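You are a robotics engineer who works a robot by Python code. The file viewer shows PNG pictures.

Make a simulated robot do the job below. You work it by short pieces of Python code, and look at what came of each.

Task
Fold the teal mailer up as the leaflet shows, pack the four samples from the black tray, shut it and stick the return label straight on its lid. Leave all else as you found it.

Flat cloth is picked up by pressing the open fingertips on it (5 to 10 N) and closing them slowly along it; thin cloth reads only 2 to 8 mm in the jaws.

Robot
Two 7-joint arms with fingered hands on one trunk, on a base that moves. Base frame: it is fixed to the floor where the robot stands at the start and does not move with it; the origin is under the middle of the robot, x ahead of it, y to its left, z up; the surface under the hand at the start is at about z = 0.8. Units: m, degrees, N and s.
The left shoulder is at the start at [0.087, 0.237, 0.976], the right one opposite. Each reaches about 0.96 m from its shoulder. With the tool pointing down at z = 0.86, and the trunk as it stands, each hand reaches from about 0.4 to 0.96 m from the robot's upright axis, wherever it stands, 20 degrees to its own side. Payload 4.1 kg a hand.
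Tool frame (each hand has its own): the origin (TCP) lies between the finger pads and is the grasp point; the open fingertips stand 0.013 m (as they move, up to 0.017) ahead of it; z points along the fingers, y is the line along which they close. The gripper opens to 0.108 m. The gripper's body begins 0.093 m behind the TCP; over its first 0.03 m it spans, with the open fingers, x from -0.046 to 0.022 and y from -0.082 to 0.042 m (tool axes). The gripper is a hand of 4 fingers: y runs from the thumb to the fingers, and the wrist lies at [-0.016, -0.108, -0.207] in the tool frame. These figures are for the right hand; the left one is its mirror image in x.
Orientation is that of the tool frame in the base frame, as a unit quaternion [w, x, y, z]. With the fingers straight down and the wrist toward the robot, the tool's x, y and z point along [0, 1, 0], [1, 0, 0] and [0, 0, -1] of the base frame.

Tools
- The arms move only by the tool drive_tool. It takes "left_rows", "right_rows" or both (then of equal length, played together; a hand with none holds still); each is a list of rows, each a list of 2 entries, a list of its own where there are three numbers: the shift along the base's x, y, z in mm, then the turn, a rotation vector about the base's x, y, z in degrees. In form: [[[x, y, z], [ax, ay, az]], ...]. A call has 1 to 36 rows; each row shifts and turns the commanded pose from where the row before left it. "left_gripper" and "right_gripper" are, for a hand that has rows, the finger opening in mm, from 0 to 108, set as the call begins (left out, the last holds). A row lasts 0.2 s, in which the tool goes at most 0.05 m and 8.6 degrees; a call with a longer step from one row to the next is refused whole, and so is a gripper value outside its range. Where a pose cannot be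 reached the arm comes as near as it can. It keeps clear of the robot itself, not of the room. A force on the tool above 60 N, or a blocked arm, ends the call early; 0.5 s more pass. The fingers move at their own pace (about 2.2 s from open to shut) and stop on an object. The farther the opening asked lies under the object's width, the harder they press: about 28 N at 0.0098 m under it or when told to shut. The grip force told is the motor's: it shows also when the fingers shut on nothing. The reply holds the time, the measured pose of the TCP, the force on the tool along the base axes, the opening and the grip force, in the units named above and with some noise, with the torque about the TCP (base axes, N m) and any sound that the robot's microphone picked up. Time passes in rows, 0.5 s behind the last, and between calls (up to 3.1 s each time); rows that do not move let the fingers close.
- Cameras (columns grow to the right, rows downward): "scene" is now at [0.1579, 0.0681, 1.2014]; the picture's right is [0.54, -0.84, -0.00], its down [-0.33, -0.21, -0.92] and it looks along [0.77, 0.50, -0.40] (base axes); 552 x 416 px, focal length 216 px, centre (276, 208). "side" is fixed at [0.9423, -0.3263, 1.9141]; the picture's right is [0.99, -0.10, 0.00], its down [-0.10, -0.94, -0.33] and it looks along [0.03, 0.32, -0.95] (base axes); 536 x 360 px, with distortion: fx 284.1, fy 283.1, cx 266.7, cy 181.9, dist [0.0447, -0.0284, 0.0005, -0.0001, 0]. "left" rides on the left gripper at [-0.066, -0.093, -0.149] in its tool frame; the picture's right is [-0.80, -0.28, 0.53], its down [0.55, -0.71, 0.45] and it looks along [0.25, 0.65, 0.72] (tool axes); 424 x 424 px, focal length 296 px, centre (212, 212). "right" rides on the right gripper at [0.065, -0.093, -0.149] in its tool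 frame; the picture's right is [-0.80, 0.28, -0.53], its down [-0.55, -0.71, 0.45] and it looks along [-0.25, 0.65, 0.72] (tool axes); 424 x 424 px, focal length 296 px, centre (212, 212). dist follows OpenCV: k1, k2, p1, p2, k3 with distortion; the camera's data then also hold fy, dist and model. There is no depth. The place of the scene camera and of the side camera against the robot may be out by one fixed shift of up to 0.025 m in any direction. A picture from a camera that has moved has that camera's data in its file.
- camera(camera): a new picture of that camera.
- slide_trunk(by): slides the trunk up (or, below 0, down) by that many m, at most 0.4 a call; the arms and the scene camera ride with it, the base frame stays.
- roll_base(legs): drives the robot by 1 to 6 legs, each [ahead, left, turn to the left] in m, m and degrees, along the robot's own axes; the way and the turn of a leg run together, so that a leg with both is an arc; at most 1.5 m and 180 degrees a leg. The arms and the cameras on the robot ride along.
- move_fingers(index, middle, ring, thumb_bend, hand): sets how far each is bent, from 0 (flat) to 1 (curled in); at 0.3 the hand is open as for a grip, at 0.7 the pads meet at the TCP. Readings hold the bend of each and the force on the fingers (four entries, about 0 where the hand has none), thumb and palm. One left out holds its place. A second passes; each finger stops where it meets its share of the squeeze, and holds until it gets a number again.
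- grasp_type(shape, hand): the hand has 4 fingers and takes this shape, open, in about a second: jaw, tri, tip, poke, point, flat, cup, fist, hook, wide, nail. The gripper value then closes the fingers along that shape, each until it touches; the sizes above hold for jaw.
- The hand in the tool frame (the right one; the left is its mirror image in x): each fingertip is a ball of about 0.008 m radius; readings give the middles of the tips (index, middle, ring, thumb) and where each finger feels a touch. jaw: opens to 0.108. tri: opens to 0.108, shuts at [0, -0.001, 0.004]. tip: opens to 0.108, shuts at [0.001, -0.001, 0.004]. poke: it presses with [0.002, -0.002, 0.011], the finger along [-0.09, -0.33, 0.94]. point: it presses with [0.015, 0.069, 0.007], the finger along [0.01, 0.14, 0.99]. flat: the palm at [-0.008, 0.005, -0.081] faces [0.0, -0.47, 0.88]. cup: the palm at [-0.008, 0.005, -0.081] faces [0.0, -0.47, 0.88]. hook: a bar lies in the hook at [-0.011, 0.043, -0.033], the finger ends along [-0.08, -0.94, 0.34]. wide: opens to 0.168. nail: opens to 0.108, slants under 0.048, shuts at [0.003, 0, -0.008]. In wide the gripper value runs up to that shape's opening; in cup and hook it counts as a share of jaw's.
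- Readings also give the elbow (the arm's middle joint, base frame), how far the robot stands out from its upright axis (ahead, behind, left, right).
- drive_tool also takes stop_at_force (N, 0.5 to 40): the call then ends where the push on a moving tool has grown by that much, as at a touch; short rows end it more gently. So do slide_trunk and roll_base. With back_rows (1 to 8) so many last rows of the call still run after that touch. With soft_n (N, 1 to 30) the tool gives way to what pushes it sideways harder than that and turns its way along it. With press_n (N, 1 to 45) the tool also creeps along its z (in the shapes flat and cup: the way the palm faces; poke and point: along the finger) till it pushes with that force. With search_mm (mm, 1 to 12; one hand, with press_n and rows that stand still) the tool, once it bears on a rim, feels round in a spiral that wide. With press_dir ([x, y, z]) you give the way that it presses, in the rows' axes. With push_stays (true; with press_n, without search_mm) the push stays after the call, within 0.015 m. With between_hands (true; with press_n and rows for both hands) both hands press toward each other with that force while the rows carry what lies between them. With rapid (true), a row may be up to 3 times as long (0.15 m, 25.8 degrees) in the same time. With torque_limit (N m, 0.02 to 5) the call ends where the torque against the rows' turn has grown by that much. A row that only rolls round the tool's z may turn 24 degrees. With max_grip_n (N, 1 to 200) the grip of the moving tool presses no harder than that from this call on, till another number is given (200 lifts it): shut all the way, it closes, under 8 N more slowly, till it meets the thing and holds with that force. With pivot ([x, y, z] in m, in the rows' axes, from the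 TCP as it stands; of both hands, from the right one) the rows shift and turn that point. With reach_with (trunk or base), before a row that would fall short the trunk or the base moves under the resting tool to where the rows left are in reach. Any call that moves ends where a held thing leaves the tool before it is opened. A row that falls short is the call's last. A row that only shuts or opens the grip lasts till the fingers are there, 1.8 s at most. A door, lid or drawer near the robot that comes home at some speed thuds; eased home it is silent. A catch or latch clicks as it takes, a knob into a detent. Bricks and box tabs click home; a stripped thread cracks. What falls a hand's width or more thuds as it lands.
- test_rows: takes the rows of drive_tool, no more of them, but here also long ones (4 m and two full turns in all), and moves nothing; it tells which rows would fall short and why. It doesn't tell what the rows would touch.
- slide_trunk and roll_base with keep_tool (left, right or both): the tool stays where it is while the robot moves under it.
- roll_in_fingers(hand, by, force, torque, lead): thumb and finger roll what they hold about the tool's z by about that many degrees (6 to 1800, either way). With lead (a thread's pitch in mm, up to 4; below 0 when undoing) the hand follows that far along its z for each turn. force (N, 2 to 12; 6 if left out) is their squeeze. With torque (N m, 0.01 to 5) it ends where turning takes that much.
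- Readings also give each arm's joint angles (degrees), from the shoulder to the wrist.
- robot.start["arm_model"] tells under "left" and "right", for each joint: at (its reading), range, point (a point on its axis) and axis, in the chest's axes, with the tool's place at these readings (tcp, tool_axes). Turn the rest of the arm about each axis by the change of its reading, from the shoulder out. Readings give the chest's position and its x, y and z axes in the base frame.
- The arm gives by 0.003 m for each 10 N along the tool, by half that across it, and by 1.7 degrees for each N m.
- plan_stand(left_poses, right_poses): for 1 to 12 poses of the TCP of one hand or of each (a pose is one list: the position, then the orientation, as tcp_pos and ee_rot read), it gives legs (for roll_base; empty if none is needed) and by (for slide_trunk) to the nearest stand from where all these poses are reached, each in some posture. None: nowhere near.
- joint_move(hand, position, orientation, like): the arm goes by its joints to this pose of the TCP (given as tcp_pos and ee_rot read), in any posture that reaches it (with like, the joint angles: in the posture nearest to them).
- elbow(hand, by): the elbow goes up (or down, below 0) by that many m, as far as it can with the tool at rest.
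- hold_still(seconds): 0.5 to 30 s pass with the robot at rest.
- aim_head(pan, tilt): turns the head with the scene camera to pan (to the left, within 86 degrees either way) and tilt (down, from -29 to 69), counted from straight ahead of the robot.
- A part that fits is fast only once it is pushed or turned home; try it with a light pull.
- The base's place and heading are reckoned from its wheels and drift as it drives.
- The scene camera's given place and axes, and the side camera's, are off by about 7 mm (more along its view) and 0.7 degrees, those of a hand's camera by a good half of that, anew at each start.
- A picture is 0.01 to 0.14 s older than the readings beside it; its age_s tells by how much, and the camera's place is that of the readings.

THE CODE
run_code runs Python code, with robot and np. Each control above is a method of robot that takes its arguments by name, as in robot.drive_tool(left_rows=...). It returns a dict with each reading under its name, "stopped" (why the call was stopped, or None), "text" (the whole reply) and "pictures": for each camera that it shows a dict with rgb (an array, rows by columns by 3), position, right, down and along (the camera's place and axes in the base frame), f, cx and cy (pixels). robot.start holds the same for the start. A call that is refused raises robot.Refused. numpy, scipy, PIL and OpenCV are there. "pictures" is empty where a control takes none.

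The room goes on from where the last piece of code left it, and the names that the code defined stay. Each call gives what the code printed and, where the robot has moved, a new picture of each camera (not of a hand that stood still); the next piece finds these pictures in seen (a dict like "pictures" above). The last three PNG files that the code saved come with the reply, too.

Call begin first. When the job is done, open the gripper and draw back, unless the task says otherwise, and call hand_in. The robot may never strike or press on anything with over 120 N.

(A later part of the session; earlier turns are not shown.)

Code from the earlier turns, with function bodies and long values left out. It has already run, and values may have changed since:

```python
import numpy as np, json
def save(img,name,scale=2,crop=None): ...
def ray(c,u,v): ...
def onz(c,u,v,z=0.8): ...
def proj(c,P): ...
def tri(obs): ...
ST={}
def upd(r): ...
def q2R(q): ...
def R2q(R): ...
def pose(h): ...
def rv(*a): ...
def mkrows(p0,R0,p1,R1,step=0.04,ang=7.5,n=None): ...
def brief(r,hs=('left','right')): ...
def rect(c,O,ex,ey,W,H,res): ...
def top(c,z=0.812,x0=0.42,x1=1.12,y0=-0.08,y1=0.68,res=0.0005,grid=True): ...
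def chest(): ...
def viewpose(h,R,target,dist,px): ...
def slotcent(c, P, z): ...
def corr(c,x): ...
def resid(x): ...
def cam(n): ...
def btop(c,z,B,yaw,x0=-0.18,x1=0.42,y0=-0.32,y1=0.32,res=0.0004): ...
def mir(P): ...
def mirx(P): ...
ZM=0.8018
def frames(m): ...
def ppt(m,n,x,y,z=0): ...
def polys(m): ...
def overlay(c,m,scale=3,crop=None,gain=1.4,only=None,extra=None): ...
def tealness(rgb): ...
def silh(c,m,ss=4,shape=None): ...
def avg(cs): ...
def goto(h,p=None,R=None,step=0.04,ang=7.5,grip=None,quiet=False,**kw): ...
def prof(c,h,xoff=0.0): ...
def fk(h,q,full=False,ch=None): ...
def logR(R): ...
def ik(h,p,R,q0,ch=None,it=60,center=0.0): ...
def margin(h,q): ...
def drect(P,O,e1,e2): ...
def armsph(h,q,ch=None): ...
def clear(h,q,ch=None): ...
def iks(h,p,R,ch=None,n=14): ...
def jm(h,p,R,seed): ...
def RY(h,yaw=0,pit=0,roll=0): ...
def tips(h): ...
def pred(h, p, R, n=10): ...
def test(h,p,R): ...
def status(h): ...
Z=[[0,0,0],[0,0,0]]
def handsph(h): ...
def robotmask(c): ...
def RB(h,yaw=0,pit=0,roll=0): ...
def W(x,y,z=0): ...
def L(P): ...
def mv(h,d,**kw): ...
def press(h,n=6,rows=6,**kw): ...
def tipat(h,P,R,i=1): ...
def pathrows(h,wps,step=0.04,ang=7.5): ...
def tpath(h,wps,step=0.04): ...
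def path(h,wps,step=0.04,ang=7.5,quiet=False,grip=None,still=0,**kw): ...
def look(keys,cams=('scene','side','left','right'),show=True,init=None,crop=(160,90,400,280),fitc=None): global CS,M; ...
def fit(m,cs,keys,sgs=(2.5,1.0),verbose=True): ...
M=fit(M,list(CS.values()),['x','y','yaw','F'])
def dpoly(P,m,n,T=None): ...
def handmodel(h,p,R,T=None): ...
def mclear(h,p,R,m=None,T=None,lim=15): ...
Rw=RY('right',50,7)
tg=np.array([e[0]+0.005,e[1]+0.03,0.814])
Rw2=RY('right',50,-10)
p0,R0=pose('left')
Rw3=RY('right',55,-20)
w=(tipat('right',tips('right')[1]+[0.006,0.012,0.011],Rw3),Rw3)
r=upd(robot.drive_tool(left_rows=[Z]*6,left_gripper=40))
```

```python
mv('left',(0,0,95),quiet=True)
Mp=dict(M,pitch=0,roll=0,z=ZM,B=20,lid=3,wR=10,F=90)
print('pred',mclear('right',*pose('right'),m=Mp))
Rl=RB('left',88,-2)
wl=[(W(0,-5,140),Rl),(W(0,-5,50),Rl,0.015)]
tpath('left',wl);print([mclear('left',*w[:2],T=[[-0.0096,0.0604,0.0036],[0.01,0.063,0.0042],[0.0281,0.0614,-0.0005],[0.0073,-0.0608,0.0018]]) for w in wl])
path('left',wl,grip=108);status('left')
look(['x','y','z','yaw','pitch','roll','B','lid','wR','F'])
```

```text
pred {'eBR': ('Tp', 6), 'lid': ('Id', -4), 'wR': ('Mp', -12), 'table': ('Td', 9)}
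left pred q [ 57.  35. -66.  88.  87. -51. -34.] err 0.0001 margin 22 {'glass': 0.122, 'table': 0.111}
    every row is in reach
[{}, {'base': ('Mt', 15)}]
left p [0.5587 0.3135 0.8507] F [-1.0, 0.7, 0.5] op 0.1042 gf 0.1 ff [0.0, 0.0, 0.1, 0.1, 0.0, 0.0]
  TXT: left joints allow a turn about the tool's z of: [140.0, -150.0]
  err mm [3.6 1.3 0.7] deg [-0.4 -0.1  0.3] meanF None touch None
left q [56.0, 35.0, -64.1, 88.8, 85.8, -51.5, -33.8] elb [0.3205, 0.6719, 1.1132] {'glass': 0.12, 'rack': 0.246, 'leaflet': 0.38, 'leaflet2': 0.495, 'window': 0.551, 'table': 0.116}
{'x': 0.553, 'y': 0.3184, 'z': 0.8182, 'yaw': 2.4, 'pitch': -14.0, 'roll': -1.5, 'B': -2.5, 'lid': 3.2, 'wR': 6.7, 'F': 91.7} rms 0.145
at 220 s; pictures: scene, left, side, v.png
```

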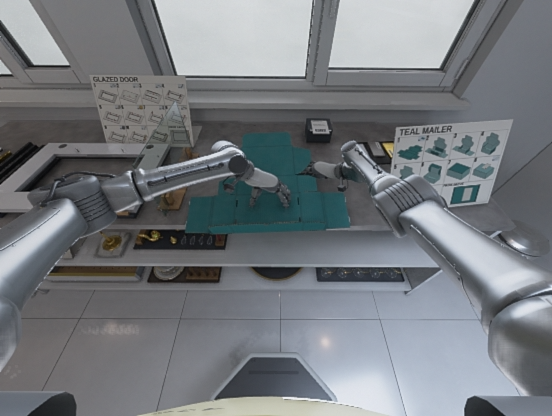

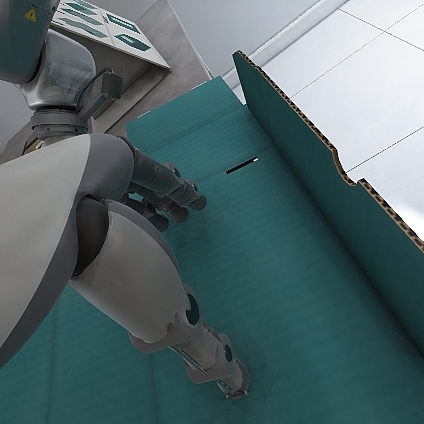

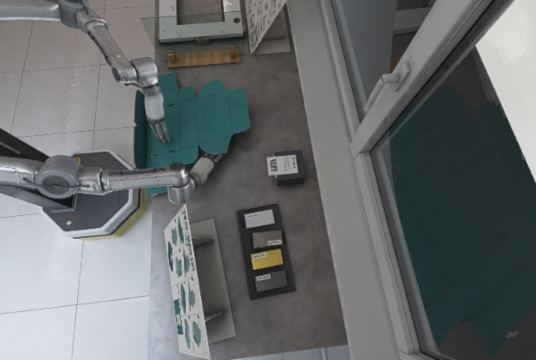

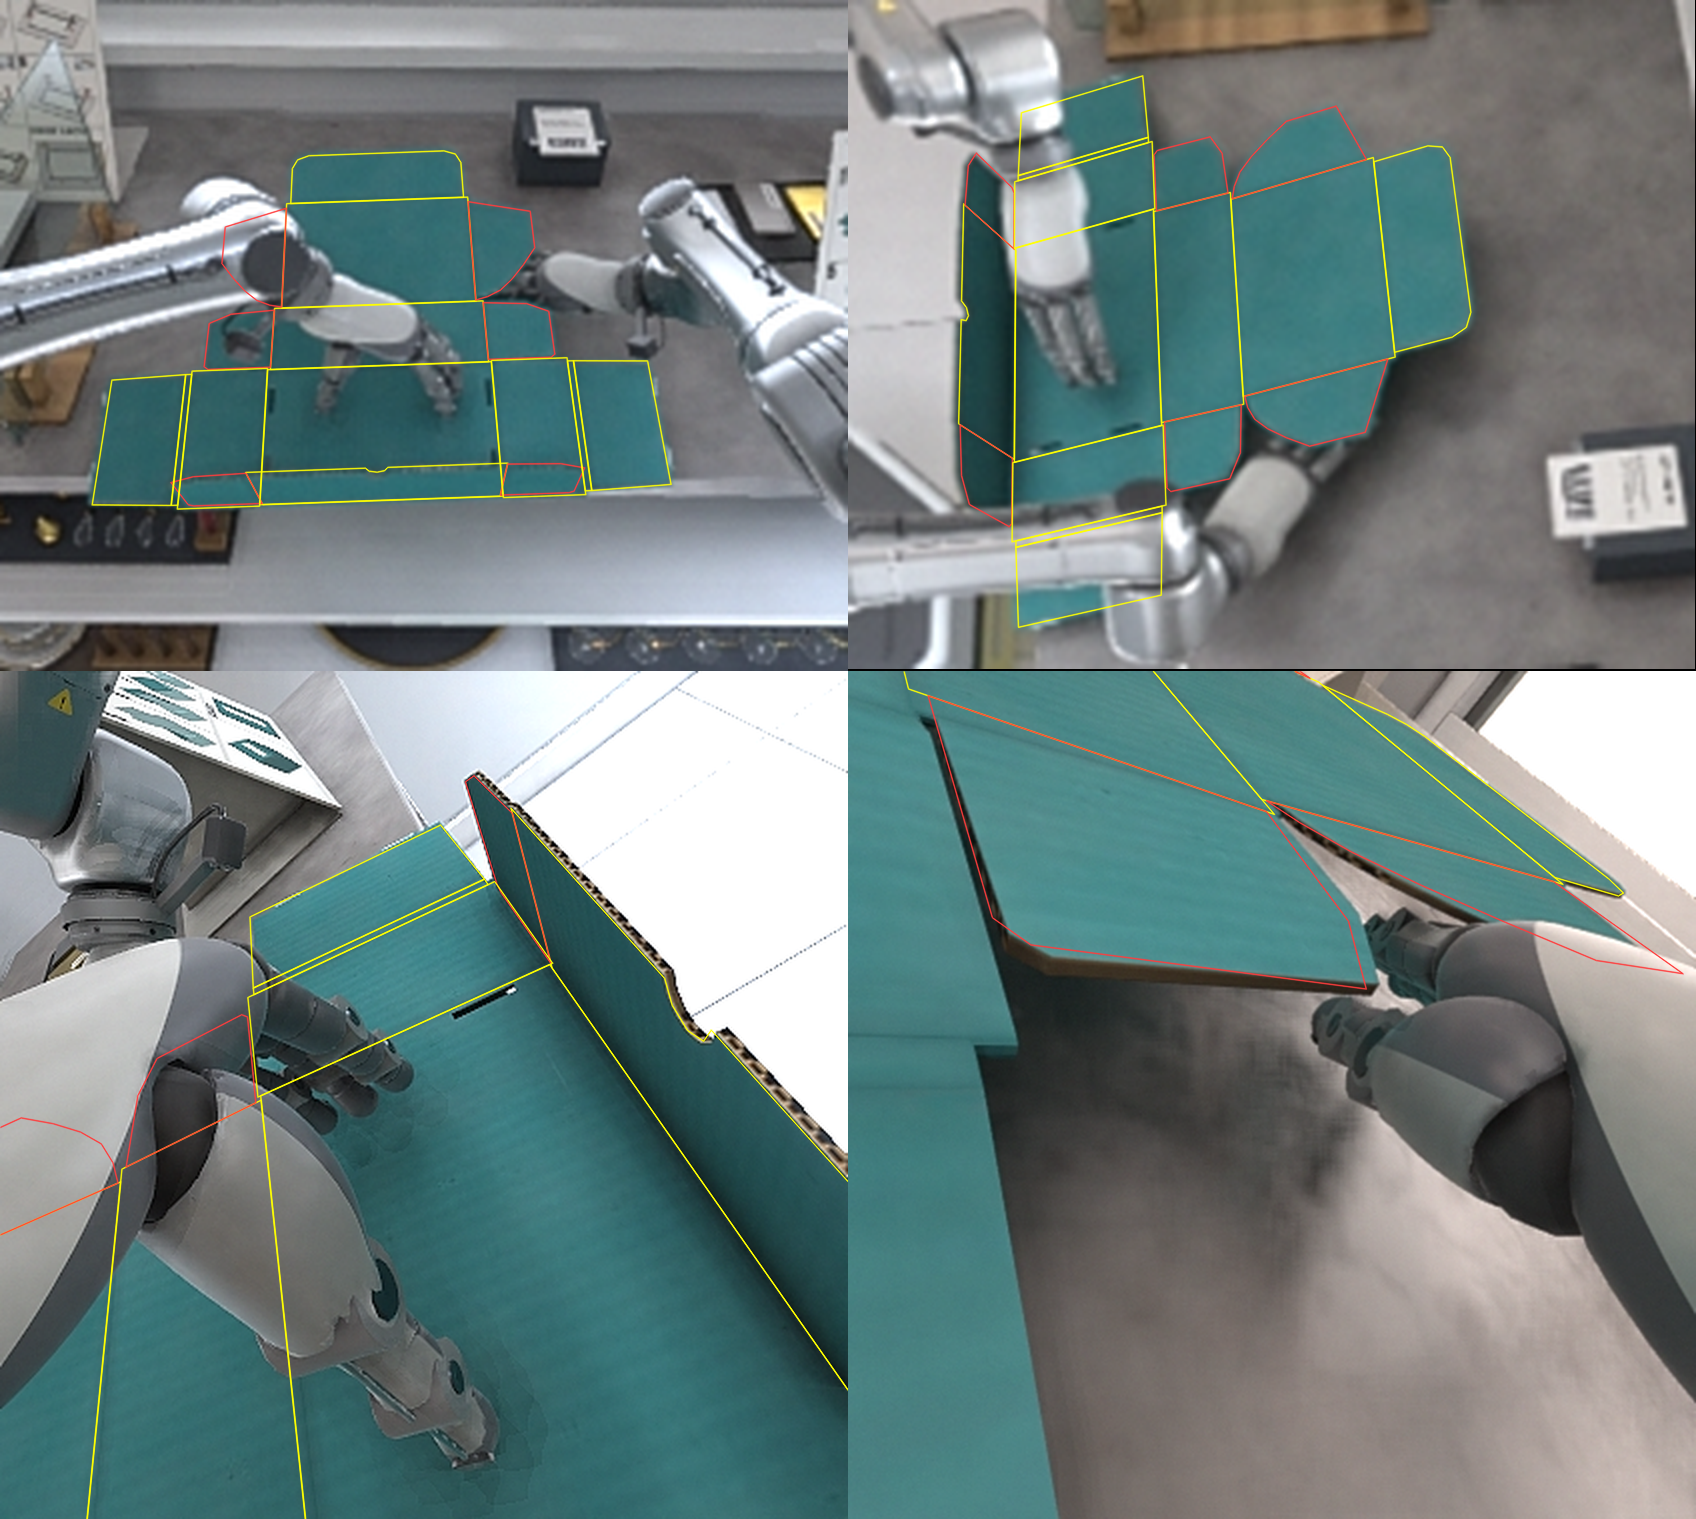

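```python
path('left',[(W(3,-5,17),Rl)],step=0.003,stop_at_force=12)
press('left',18,rows=10)
look(['x','y','yaw','B','lid','wR','F'],init={'pitch':0,'roll':0,'z':ZM,'B':17,'lid':3,'F':90})
brief(upd(robot.hold_still(seconds=0.6)));print(ST['right_mean force'],ST.get('right_touch'));print(L(tips('right')))
```

```text
left p [0.5555 0.3124 0.8204] F [0.9, 0.8, 6.6] op 0.1038 gf 0.0 ff [0.0, 3.5, 0.0, 0.1, 3.3, 0.0]
  TXT: left joints allow a turn about the tool's z of: [70.0, -170.0]
  err mm [-0.7 -1.2  3.4] deg [-0.4 -0.3  0. ] meanF None touch [None, [0.0147, 0.0641, 0.0116], None, [0.0076, -0.0623, 0.0079]]
left p [0.5583 0.3112 0.8128] F [0.9, 1.0, 16.6] op 0.1062 gf 0.1 ff [0.1, 8.0, 0.1, 0.0, 8.9, 0.1]
  TXT: left joints allow a turn about the tool's z of: [70.0, -180.0]
{'x': 0.5546, 'y': 0.3177, 'yaw': 2.7, 'B': 18.6, 'lid': 2.4, 'wR': 25.6, 'F': 89.4} rms 0.133
left p [0.5584 0.3115 0.8132] F [0.4, 2.3, 18.4] op 0.104 gf 0.1 ff [0.0, 11.2, 0.0, 0.0, 6.5, 0.1]
right p [0.7419 0.1398 0.7736] F [-1.3, -1.4, -2.2] op 0.1033 gf 0.1 ff [3.0, 0.0, 0.0, 0.1, 0.0, 0.0]
[0.83, -0.4, -2.39] [[0.0161, 0.0747, -0.0657], None, None, None]
[[ 224.9528 -109.4459   30.6928]
 [ 252.0022 -114.4221   29.9058]
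 [ 262.3242 -137.4813   32.2842]
 [ 192.7789 -144.9588   18.9074]]
at 226 s; pictures: scene, right, left, side, v.png
```

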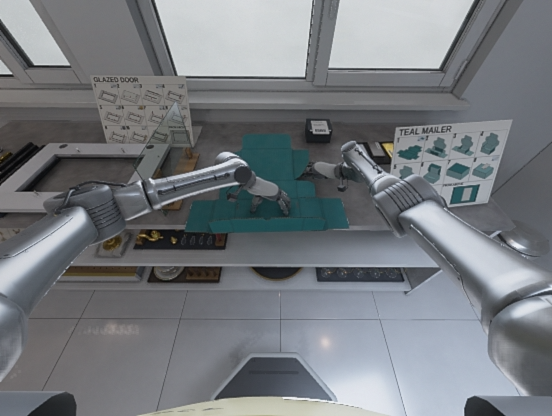

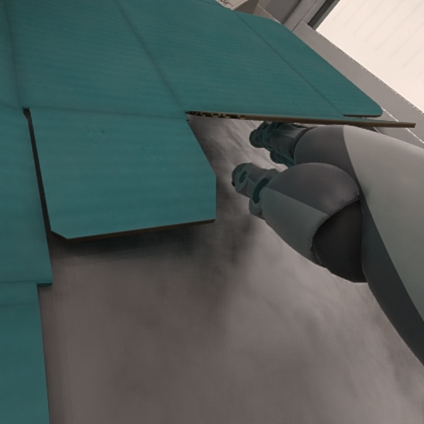

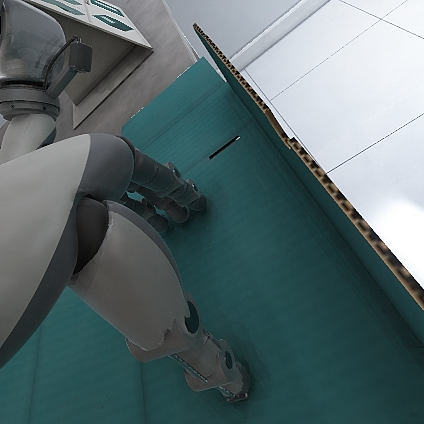

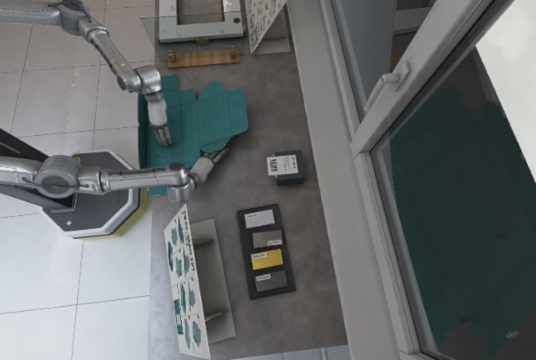

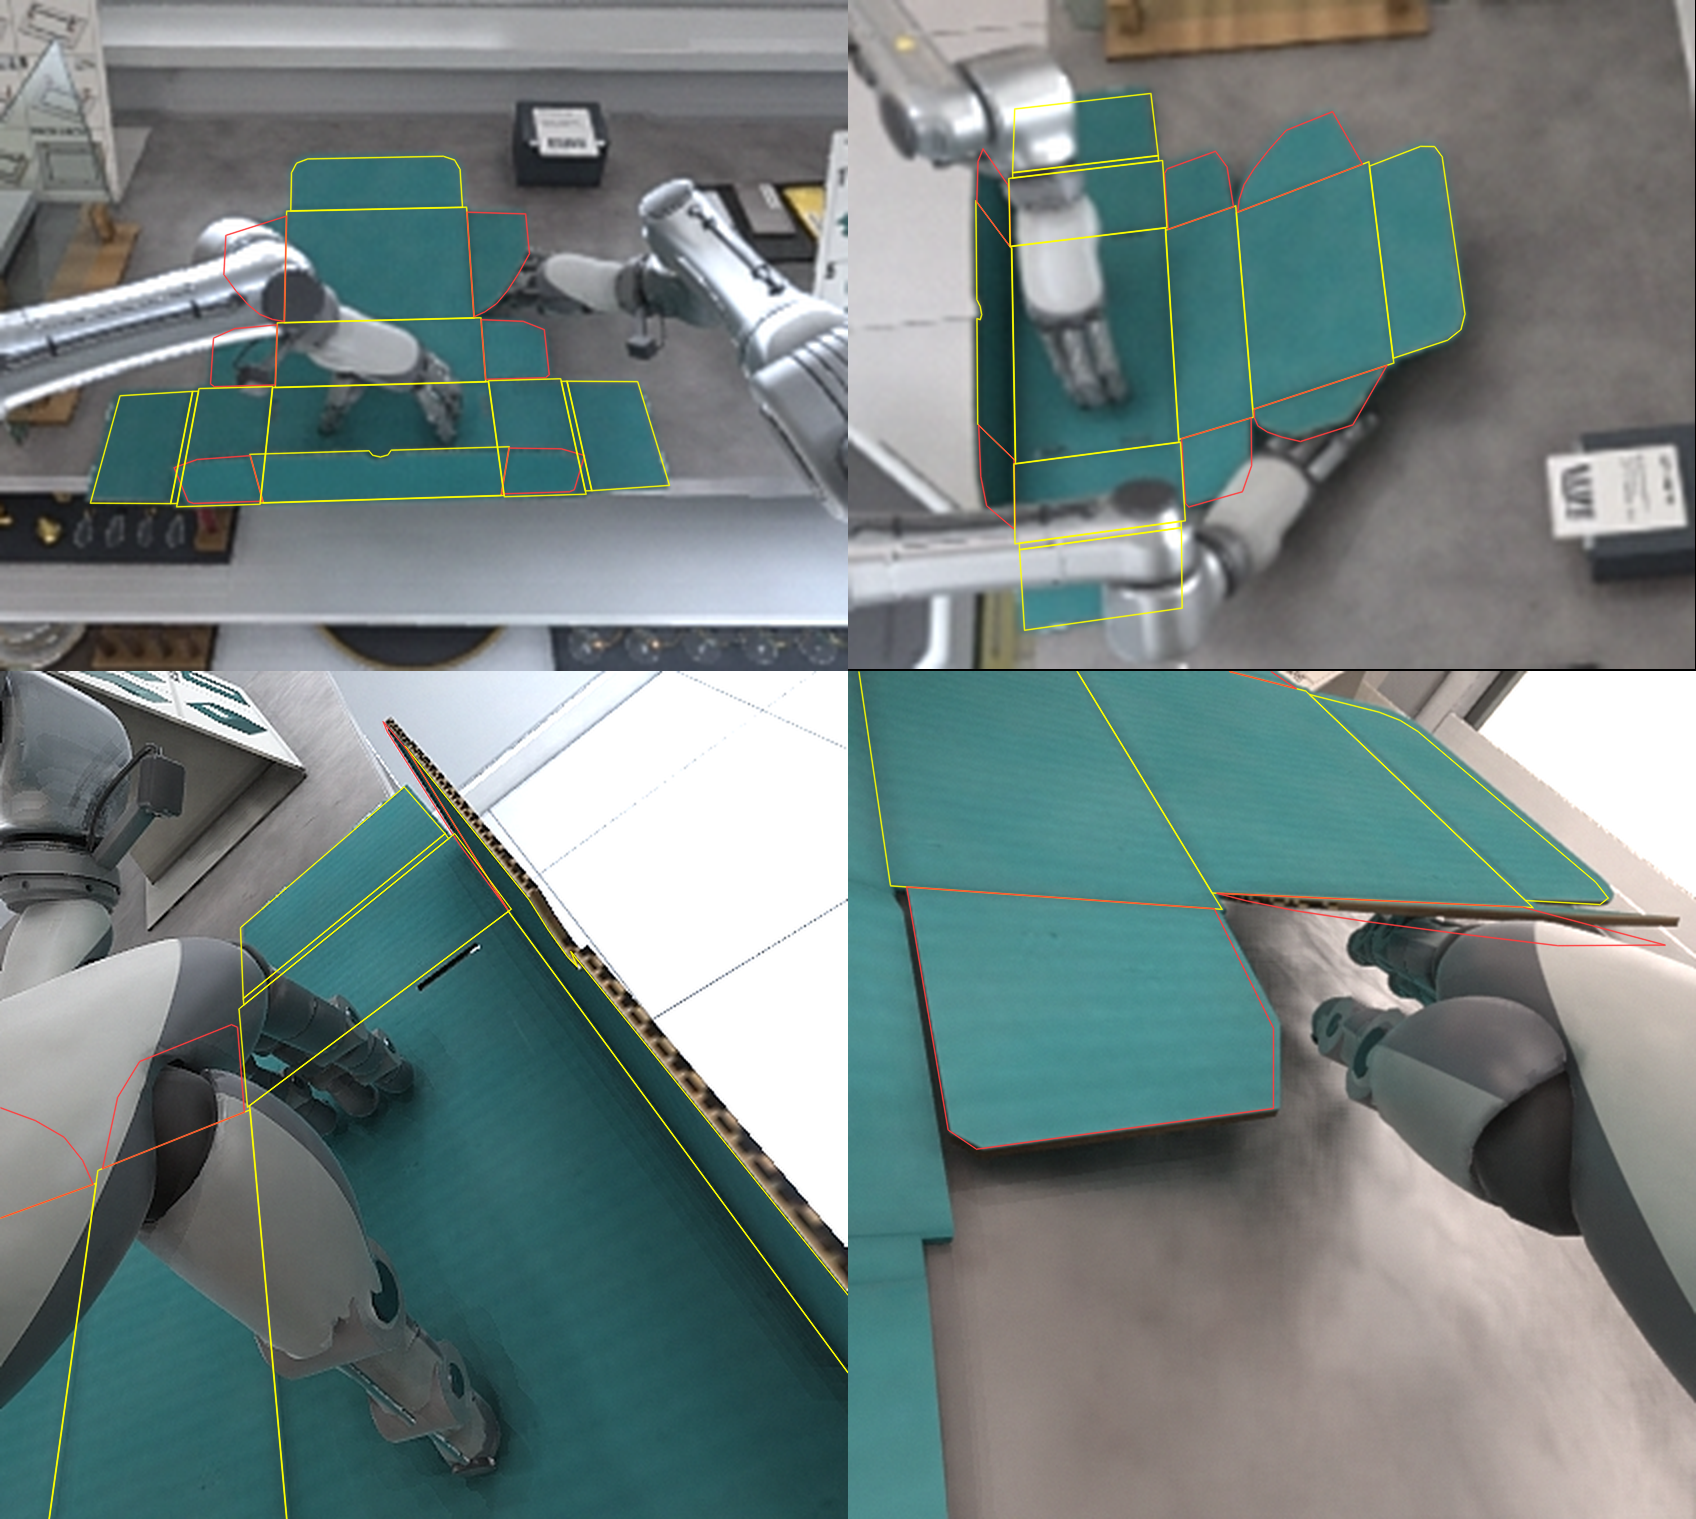

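```python
def touchpose(h,R,m,n,pt,i=0,panels=None,gap=0.0,side=-1):
    # put fingertip i on the outer side of panel n at panel point pt, then push along the normal till the hand just touches
    Rn,t=frames(m)[n];nrm=Rn[:,2]*side;P=Rn@np.array([pt[0],pt[1],0])/1000+t
    p=tipat(h,P+nrm*0.06,R,i);Tf=frames(m)
    for k in range(200):
        S,N=handmodel(h,p,R);d=min(((dpoly(S[:,:3],m,q,Tf)-S[:,3])-0.0015).min() for q in (panels or [n]))
        if d<gap+0.0003:break
        p=p-nrm*max(0.0003,min(d-gap,0.01)*0.8)
    return p
Rw=RB('right',60,-15)
plan=[]
for th in(30,42,54,66,78):
    m=dict(M,B=th,lid=4,wR=40)
    p=touchpose('right',Rw,m,'lid',(215,-88),0,['lid','B'])
    plan.append((p,Rw));print(th,L(p+Rw@np.array(ST['right_fingertips'][0])).round(),mclear('right',p,Rw,m),mclear('left',*pose('left'),m=m,lim=25))
tpath('right',plan)
```

```text
30 [220. -88.  36.] {'eBR': ('Tp', 13), 'lid': ('Id', 0), 'wR': ('Id', 0)} {'base': ('Tt', -2), 'table': ('Tt', 1)}
42 [208. -88.  67.] {'lid': ('Id', 0), 'wR': ('Id', 0)} {'base': ('Tt', -2), 'table': ('Tt', 1)}
54 [189. -88.  95.] {'lid': ('Id', 0), 'wR': ('Id', 0)} {'base': ('Tt', -2), 'table': ('Tt', 1)}
66 [163. -88. 118.] {'lid': ('Id', 0), 'wR': ('Id', 0)} {'base': ('Tt', -2), 'table': ('Tt', 1)}
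78 [131. -88. 134.] {'lid': ('Id', 0), 'wR': ('Id', 0)} {'base': ('Tt', -2), 'table': ('Tt', 1)}
right pred q [ 43.  35. -36.  80.  80. -53. -36.] err 0.0283 margin 19 {'leaflet': 0.049, 'table': 0.053}
    right hand would fall short: row 1 (row 1: the arm is stretched; short by 0.017 m and 9.0 degrees; another posture of the arm reaches the last pose; with reach_with the robot looks for a place from which the rows are in reach)
at 226 s; pictures: scene, side
```

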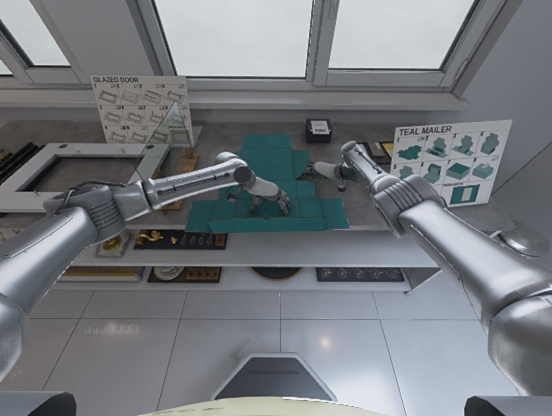

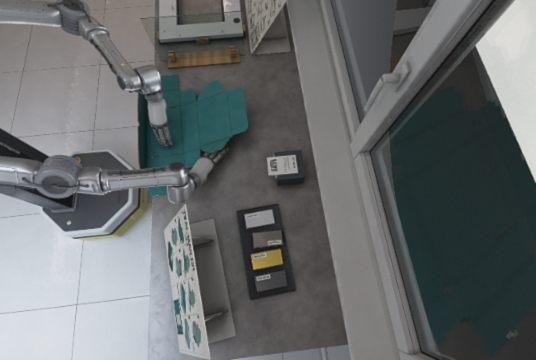

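```python
plan=[]
for th,yw,yy in((30,50,-98),(42,53,-92),(54,57,-88),(66,60,-88),(78,62,-88)):
    m=dict(M,B=th,lid=4,wR=40);Rw=RB('right',yw,-15)
    p=touchpose('right',Rw,m,'lid',(212,yy),0,['lid','B']);plan.append((p,Rw))
if tpath('right',plan):
    path('right',plan[:3],step=0.005,ang=2,still=3,stop_at_force=7)
    look(['x','y','yaw','B','lid','wR','T'],init={'B':54,'wR':40})
    status('right');print(L(tips('right')))
```

```text
right pred q [ 41.  30. -27.  77.  77. -60. -42.] err 0.0001 margin 41 {'leaflet': 0.057, 'table': 0.046}
    every row is in reach
right p [0.7076 0.1544 0.8443] F [1.4, -2.3, -2.7] op 0.0002 gf 0.0 ff [2.3, 0.1, 0.0, 0.0, 0.0, 0.4]
  TXT: right joints allow a turn about the tool's z of: [150.0, -20.0]
  err mm [-3.1  1.5  4.5] deg [0.1 0.3 0. ] meanF [1.4, -2.88, -2.2] touch [[0.0209, 0.0771, -0.0721], None, None, None]
{'x': 0.5553, 'y': 0.316, 'yaw': 3.1, 'B': 62.2, 'lid': -6.6, 'wR': -7.1, 'T': 7.9} rms 0.188
right q [47.4, 26.3, -31.1, 60.9, 79.7, -52.9, -46.5] elb [0.3053, -0.0591, 1.0603] {'glass': 0.519, 'rack': 0.486, 'leaflet': 0.06, 'leaflet2': 0.6, 'window': 0.424, 'table': 0.108}
[[ 185.6005  -80.2301  112.0459]
 [ 211.9183  -88.2501   93.9847]
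 [ 224.4893 -110.1087   96.8316]
 [ 155.4625 -124.6664   87.0968]]
at 230 s; pictures: scene, right, side, v.png
```

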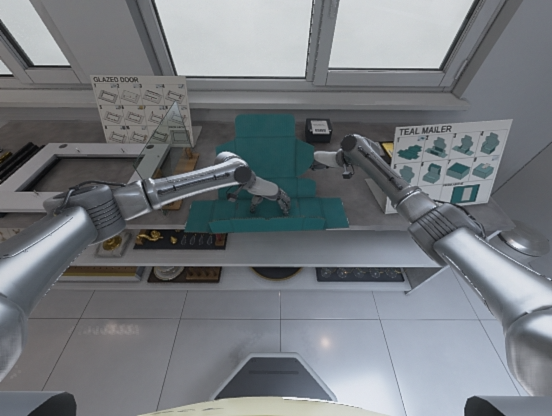

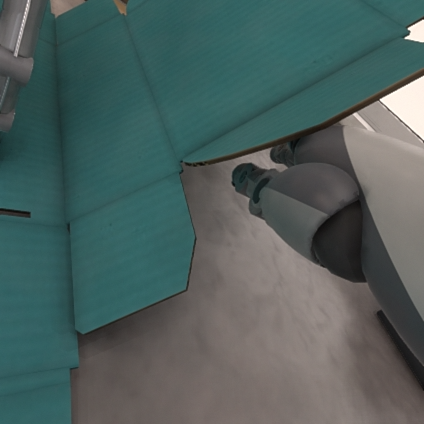

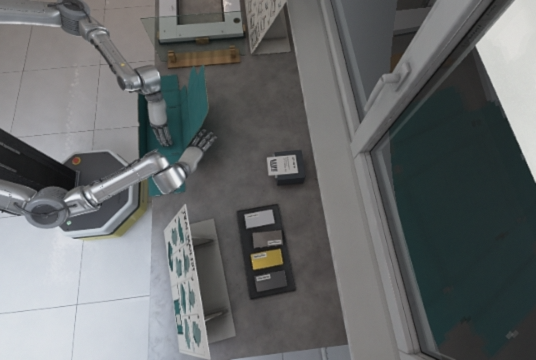

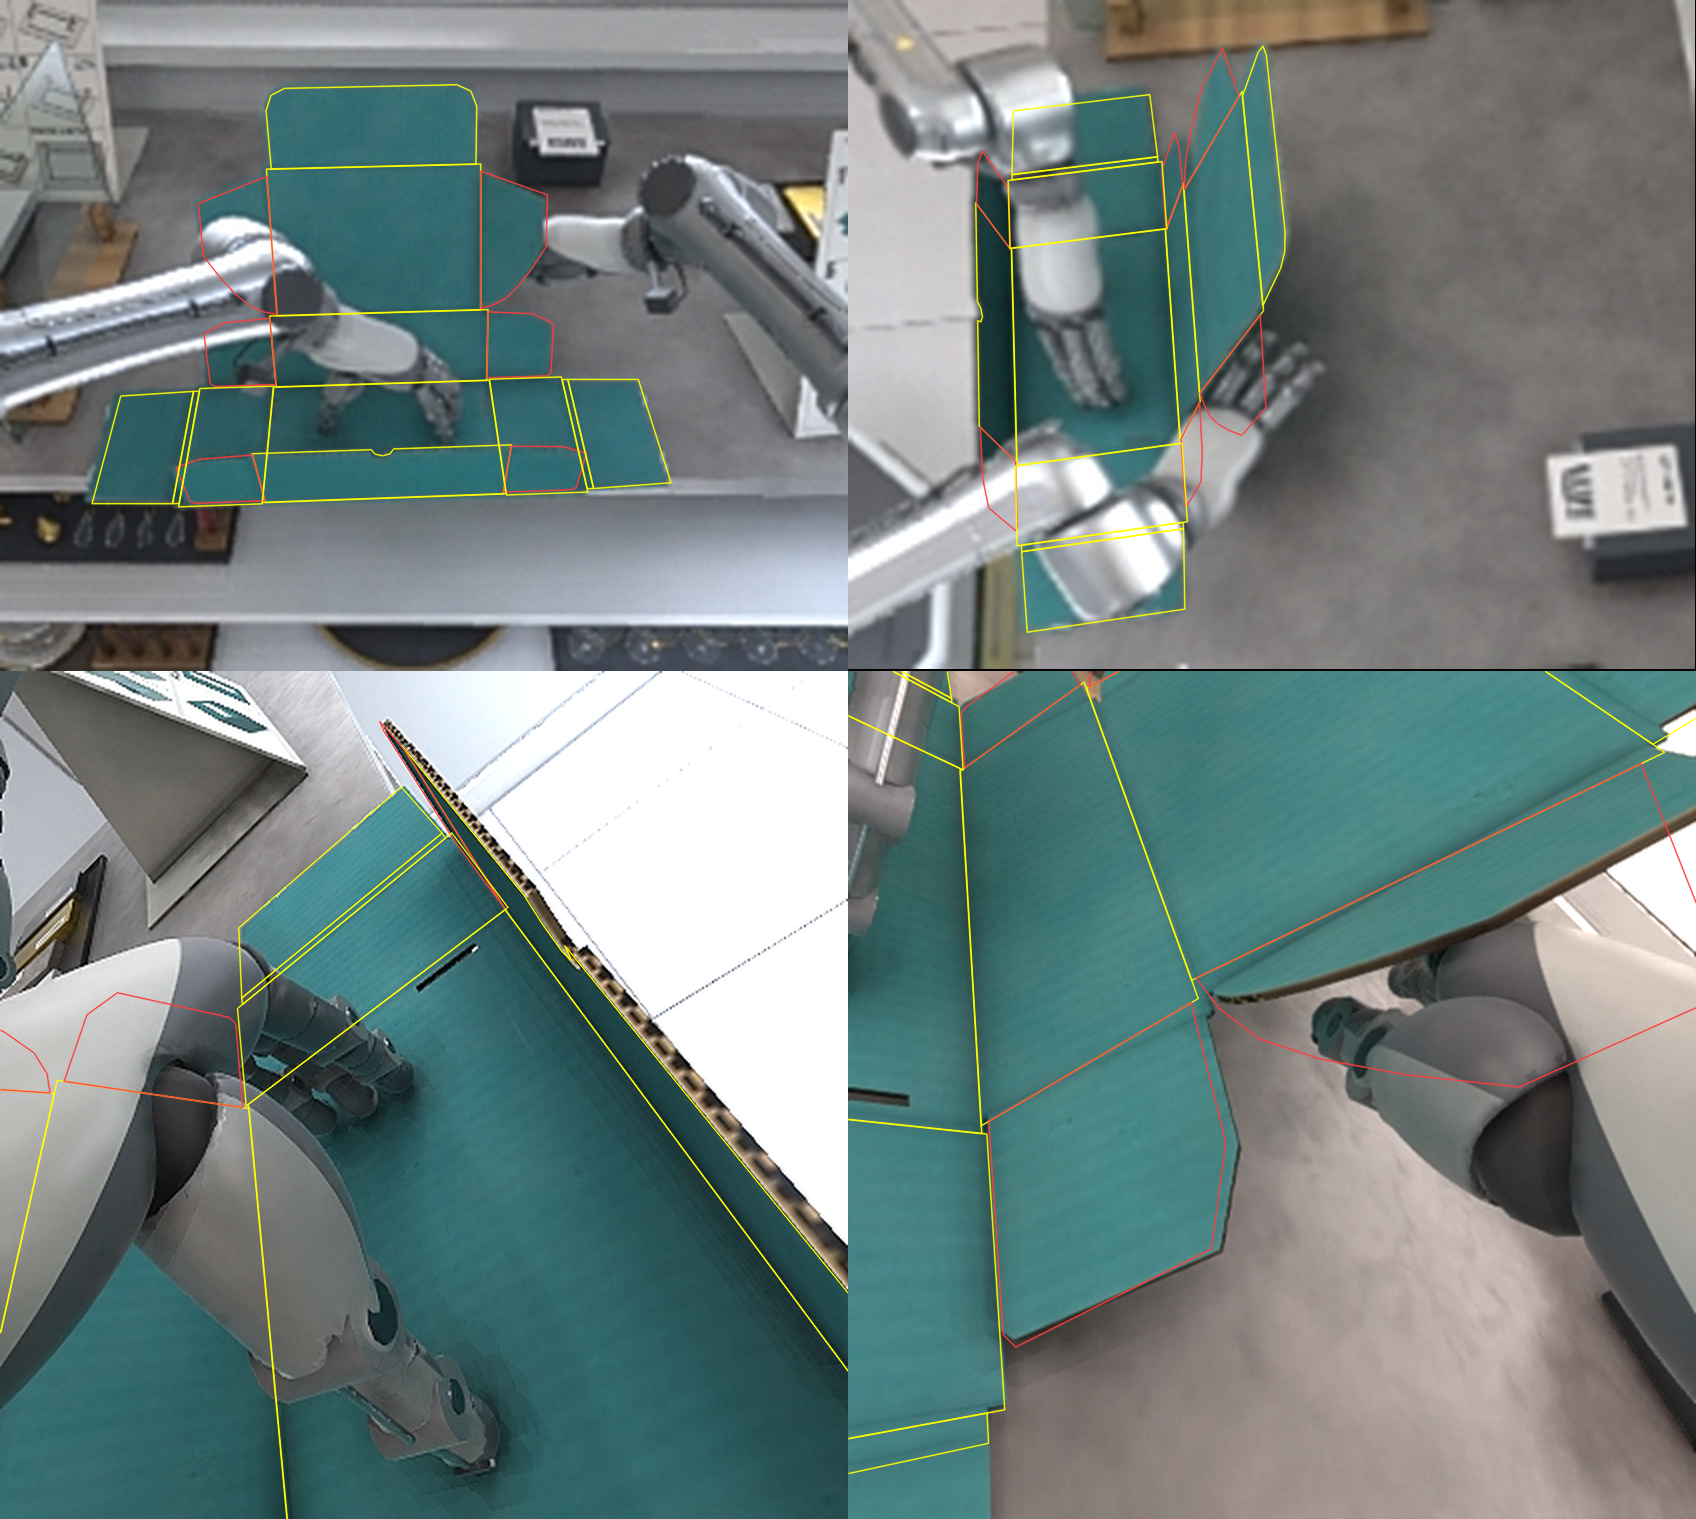

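```python
print(ST['right_fingertips'],ST['right_bend'])
M.update(wR=40,lid=0,T=0,B=58)
path('right',plan[3:],step=0.005,ang=2,still=3,stop_at_force=7)
print(ST['right_fingertips'],ST['right_bend'])
look(['x','y','yaw','B','lid'],init={'B':80})
status('right');print(L(tips('right')));print(mclear('left',*pose('left'),lim=40))
```

```text
[[0.0142, 0.112, -0.0402], [-0.0123, 0.1149, -0.0209], [-0.0348, 0.1047, -0.0267], [0.0148, 0.0537, -0.0299]] [0.0, 0.0, 0.0, 0.3]
right p [0.6591 0.1449 0.8787] F [2.0, -1.0, -0.4] op 0.1036 gf 0.1 ff [2.0, 0.0, 0.0, 0.0, 0.0, 0.2]
  TXT: right joints allow a turn about the tool's z of: [190.0, -50.0]
  err mm [-0.4 -2.3 -0.7] deg [-0.1 -0.2 -0.1] meanF [1.59, -1.17, -1.45] touch [[0.0209, 0.0721, -0.0596], None, None, None]
[[0.0121, 0.1026, -0.0259], [-0.0123, 0.1149, -0.0209], [-0.0348, 0.1047, -0.0267], [0.0148, 0.0537, -0.0299]] [0.01, 0.0, 0.0, 0.3]
{'x': 0.5555, 'y': 0.3192, 'yaw': 2.6, 'B': 78.4, 'lid': 2.6} rms 0.139
right q [41.9, 32.6, -30.4, 78.0, 79.4, -57.5, -41.0] elb [0.277, -0.1073, 1.0478] {'glass': 0.525, 'rack': 0.502, 'leaflet': 0.075, 'leaflet2': 0.635, 'window': 0.472, 'table': 0.143}
[[ 127.9977  -91.4162  130.2394]
 [ 155.7308  -91.2061  128.6644]
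 [ 170.2848 -111.7718  131.6919]
 [ 103.0269 -132.8106  121.4378]]
{'base': ('Tt', -1), 'B': ('Rt', 38), 'table': ('Tt', 2)}
at 236 s; pictures: scene, right, side, v.png
```

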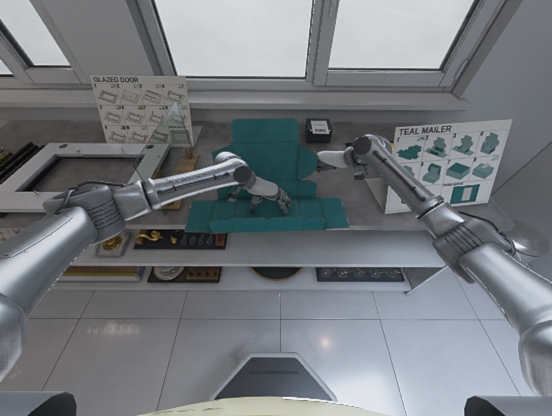

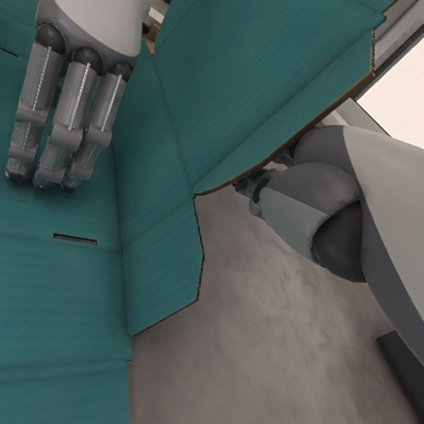

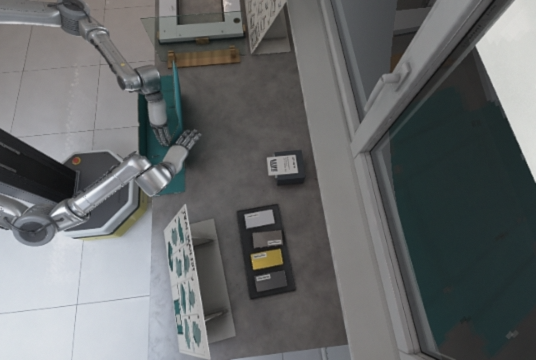

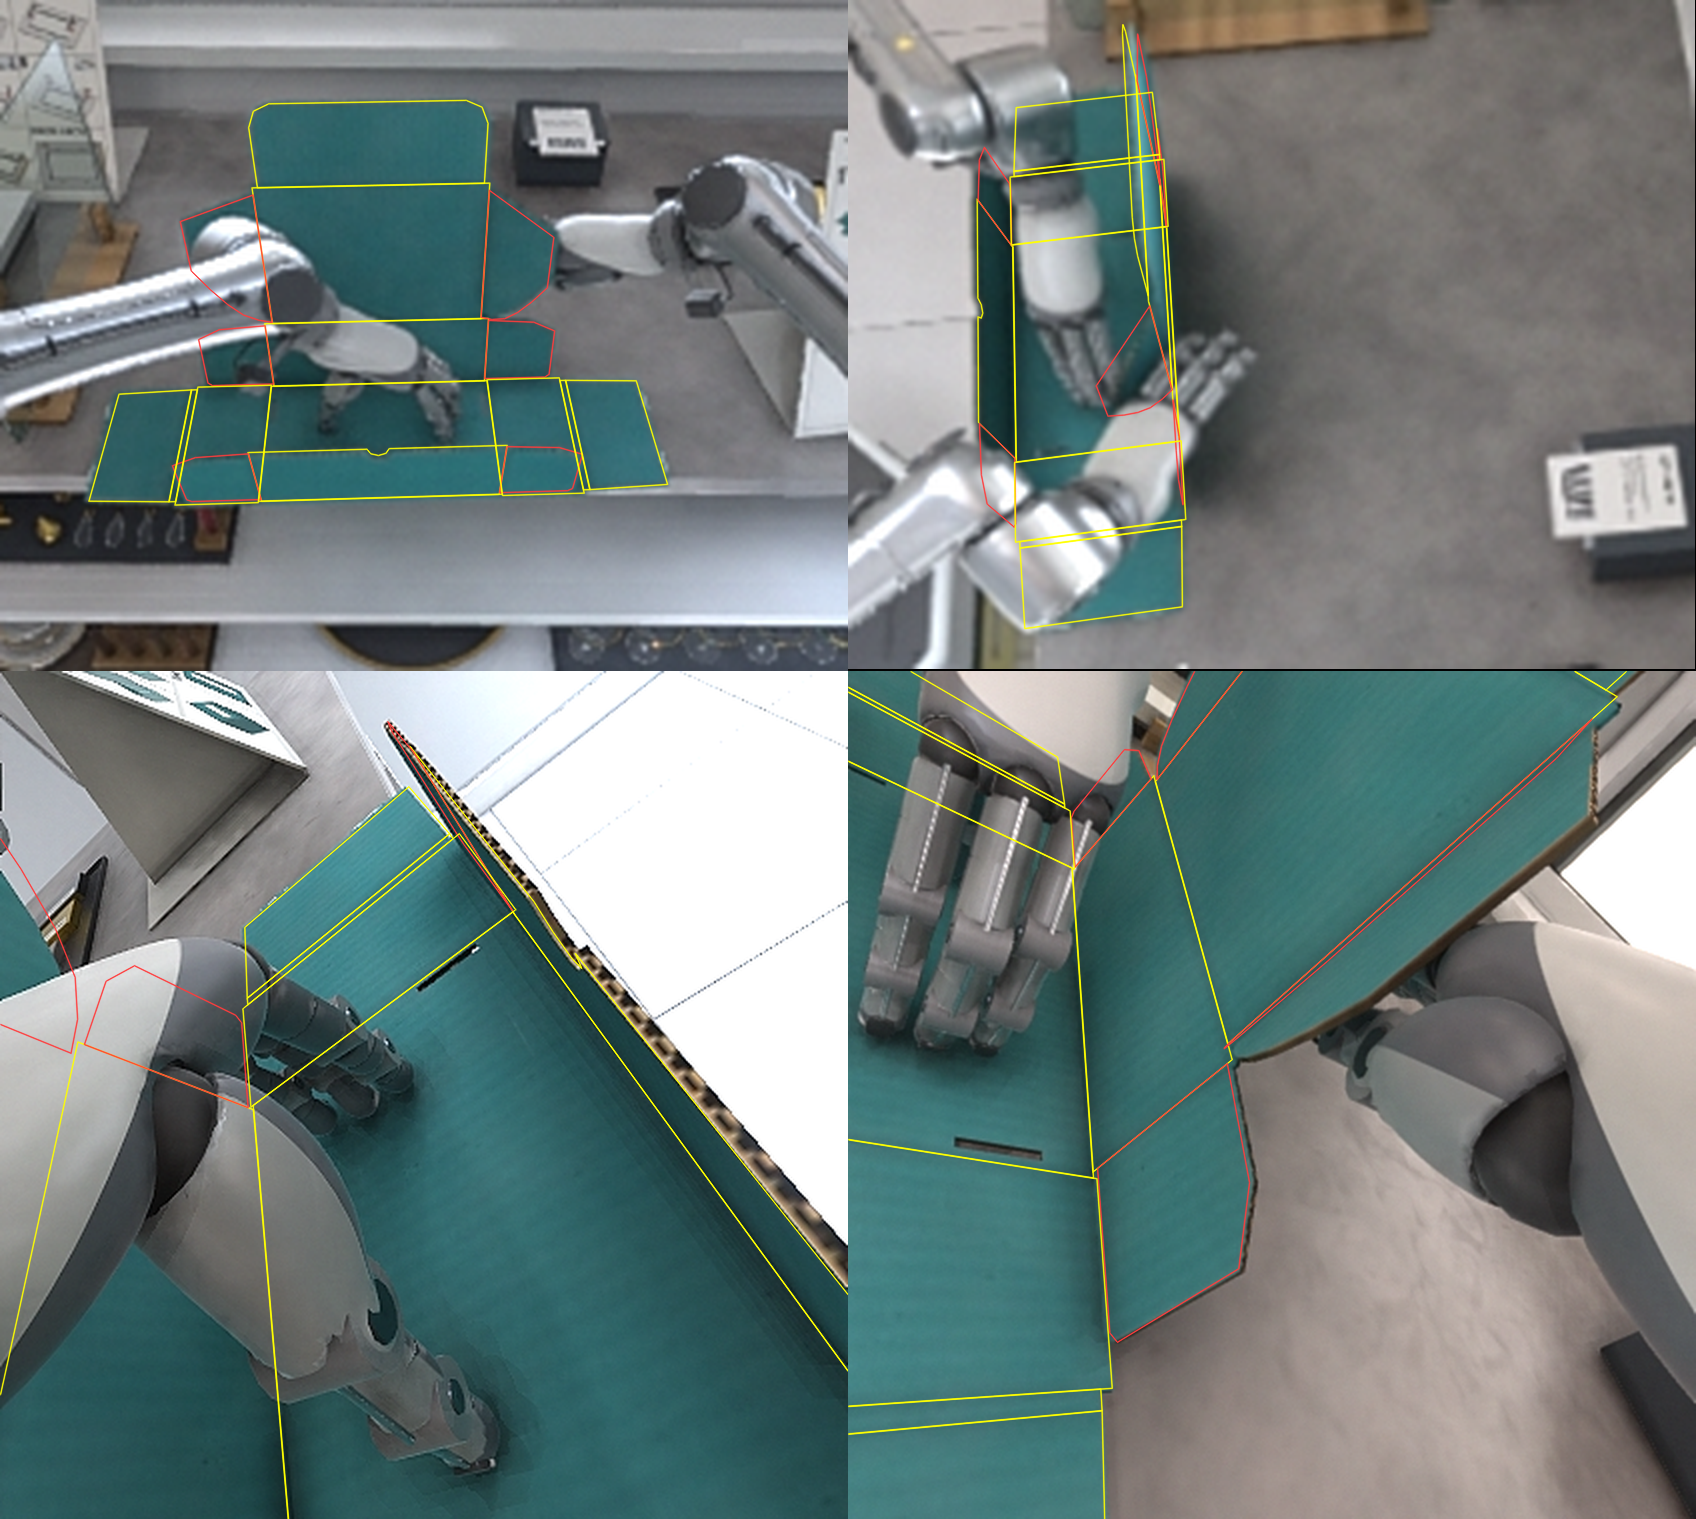

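```python
Rw=RB('right',62,-15)
def bplan(ths,R=None,xx=212,yy=-88,lid=3):
    R=Rw if R is None else R
    return [(touchpose('right',R,dict(M,B=th,lid=lid,wR=40),'lid',(xx,yy),0,['lid','B']),R) for th in ths]
print(mclear('left',*pose('left'),m=dict(M,B=90,lid=3),lim=40))
path('right',bplan([84,90]),step=0.005,ang=2,still=1,stop_at_force=5)
path('right',bplan([80,70,60,50,42]),step=0.008,ang=2,still=2,stop_at_force=5)
look(['x','y','yaw','B','lid','wR'],init={'B':52,'wR':10,'lid':0})
```

```text
{'base': ('Tt', -1), 'B': ('pa', 29), 'lid': ('wr', 3), 'T': ('wr', 4), 'wL': ('wr', 3), 'table': ('Tt', 2)}
right p [0.6267 0.1478 0.8877] F [1.4, -0.8, -0.5] op 0.1036 gf 0.0 ff [0.0, 0.1, 0.0, 0.1, 1.9, 0.1]
  TXT: right joints allow a turn about the tool's z of: [230.0, -140.0]
  err mm [-0.5  0.8  0.9] deg [ 0.1 -0.1 -0. ] meanF None touch [None, None, None, [0.0208, 0.0537, -0.0295]]
right p [0.7344 0.1511 0.818 ] F [-0.1, 0.4, -0.3] op 0.1036 gf 0.1 ff [0.0, 0.0, 0.0, 0.1, 0.0, 0.0]
  TXT: right hand out of reach, approached as far as the arm can: row 18 (row 18: the arm is stretched; short by 0.005 m and 0.0 degrees) | right joints allow a turn about the tool's z of: [0.0, 0.0]
  err mm [-2.   1.2  7.7] deg [ 0.  -0.2  0.2] meanF None touch None
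{'x': 0.5555, 'y': 0.3185, 'yaw': 2.8, 'B': 54.9, 'lid': -2.8, 'wR': 5.1} rms 0.14
at 246 s; pictures: scene, right, side, v.png
```

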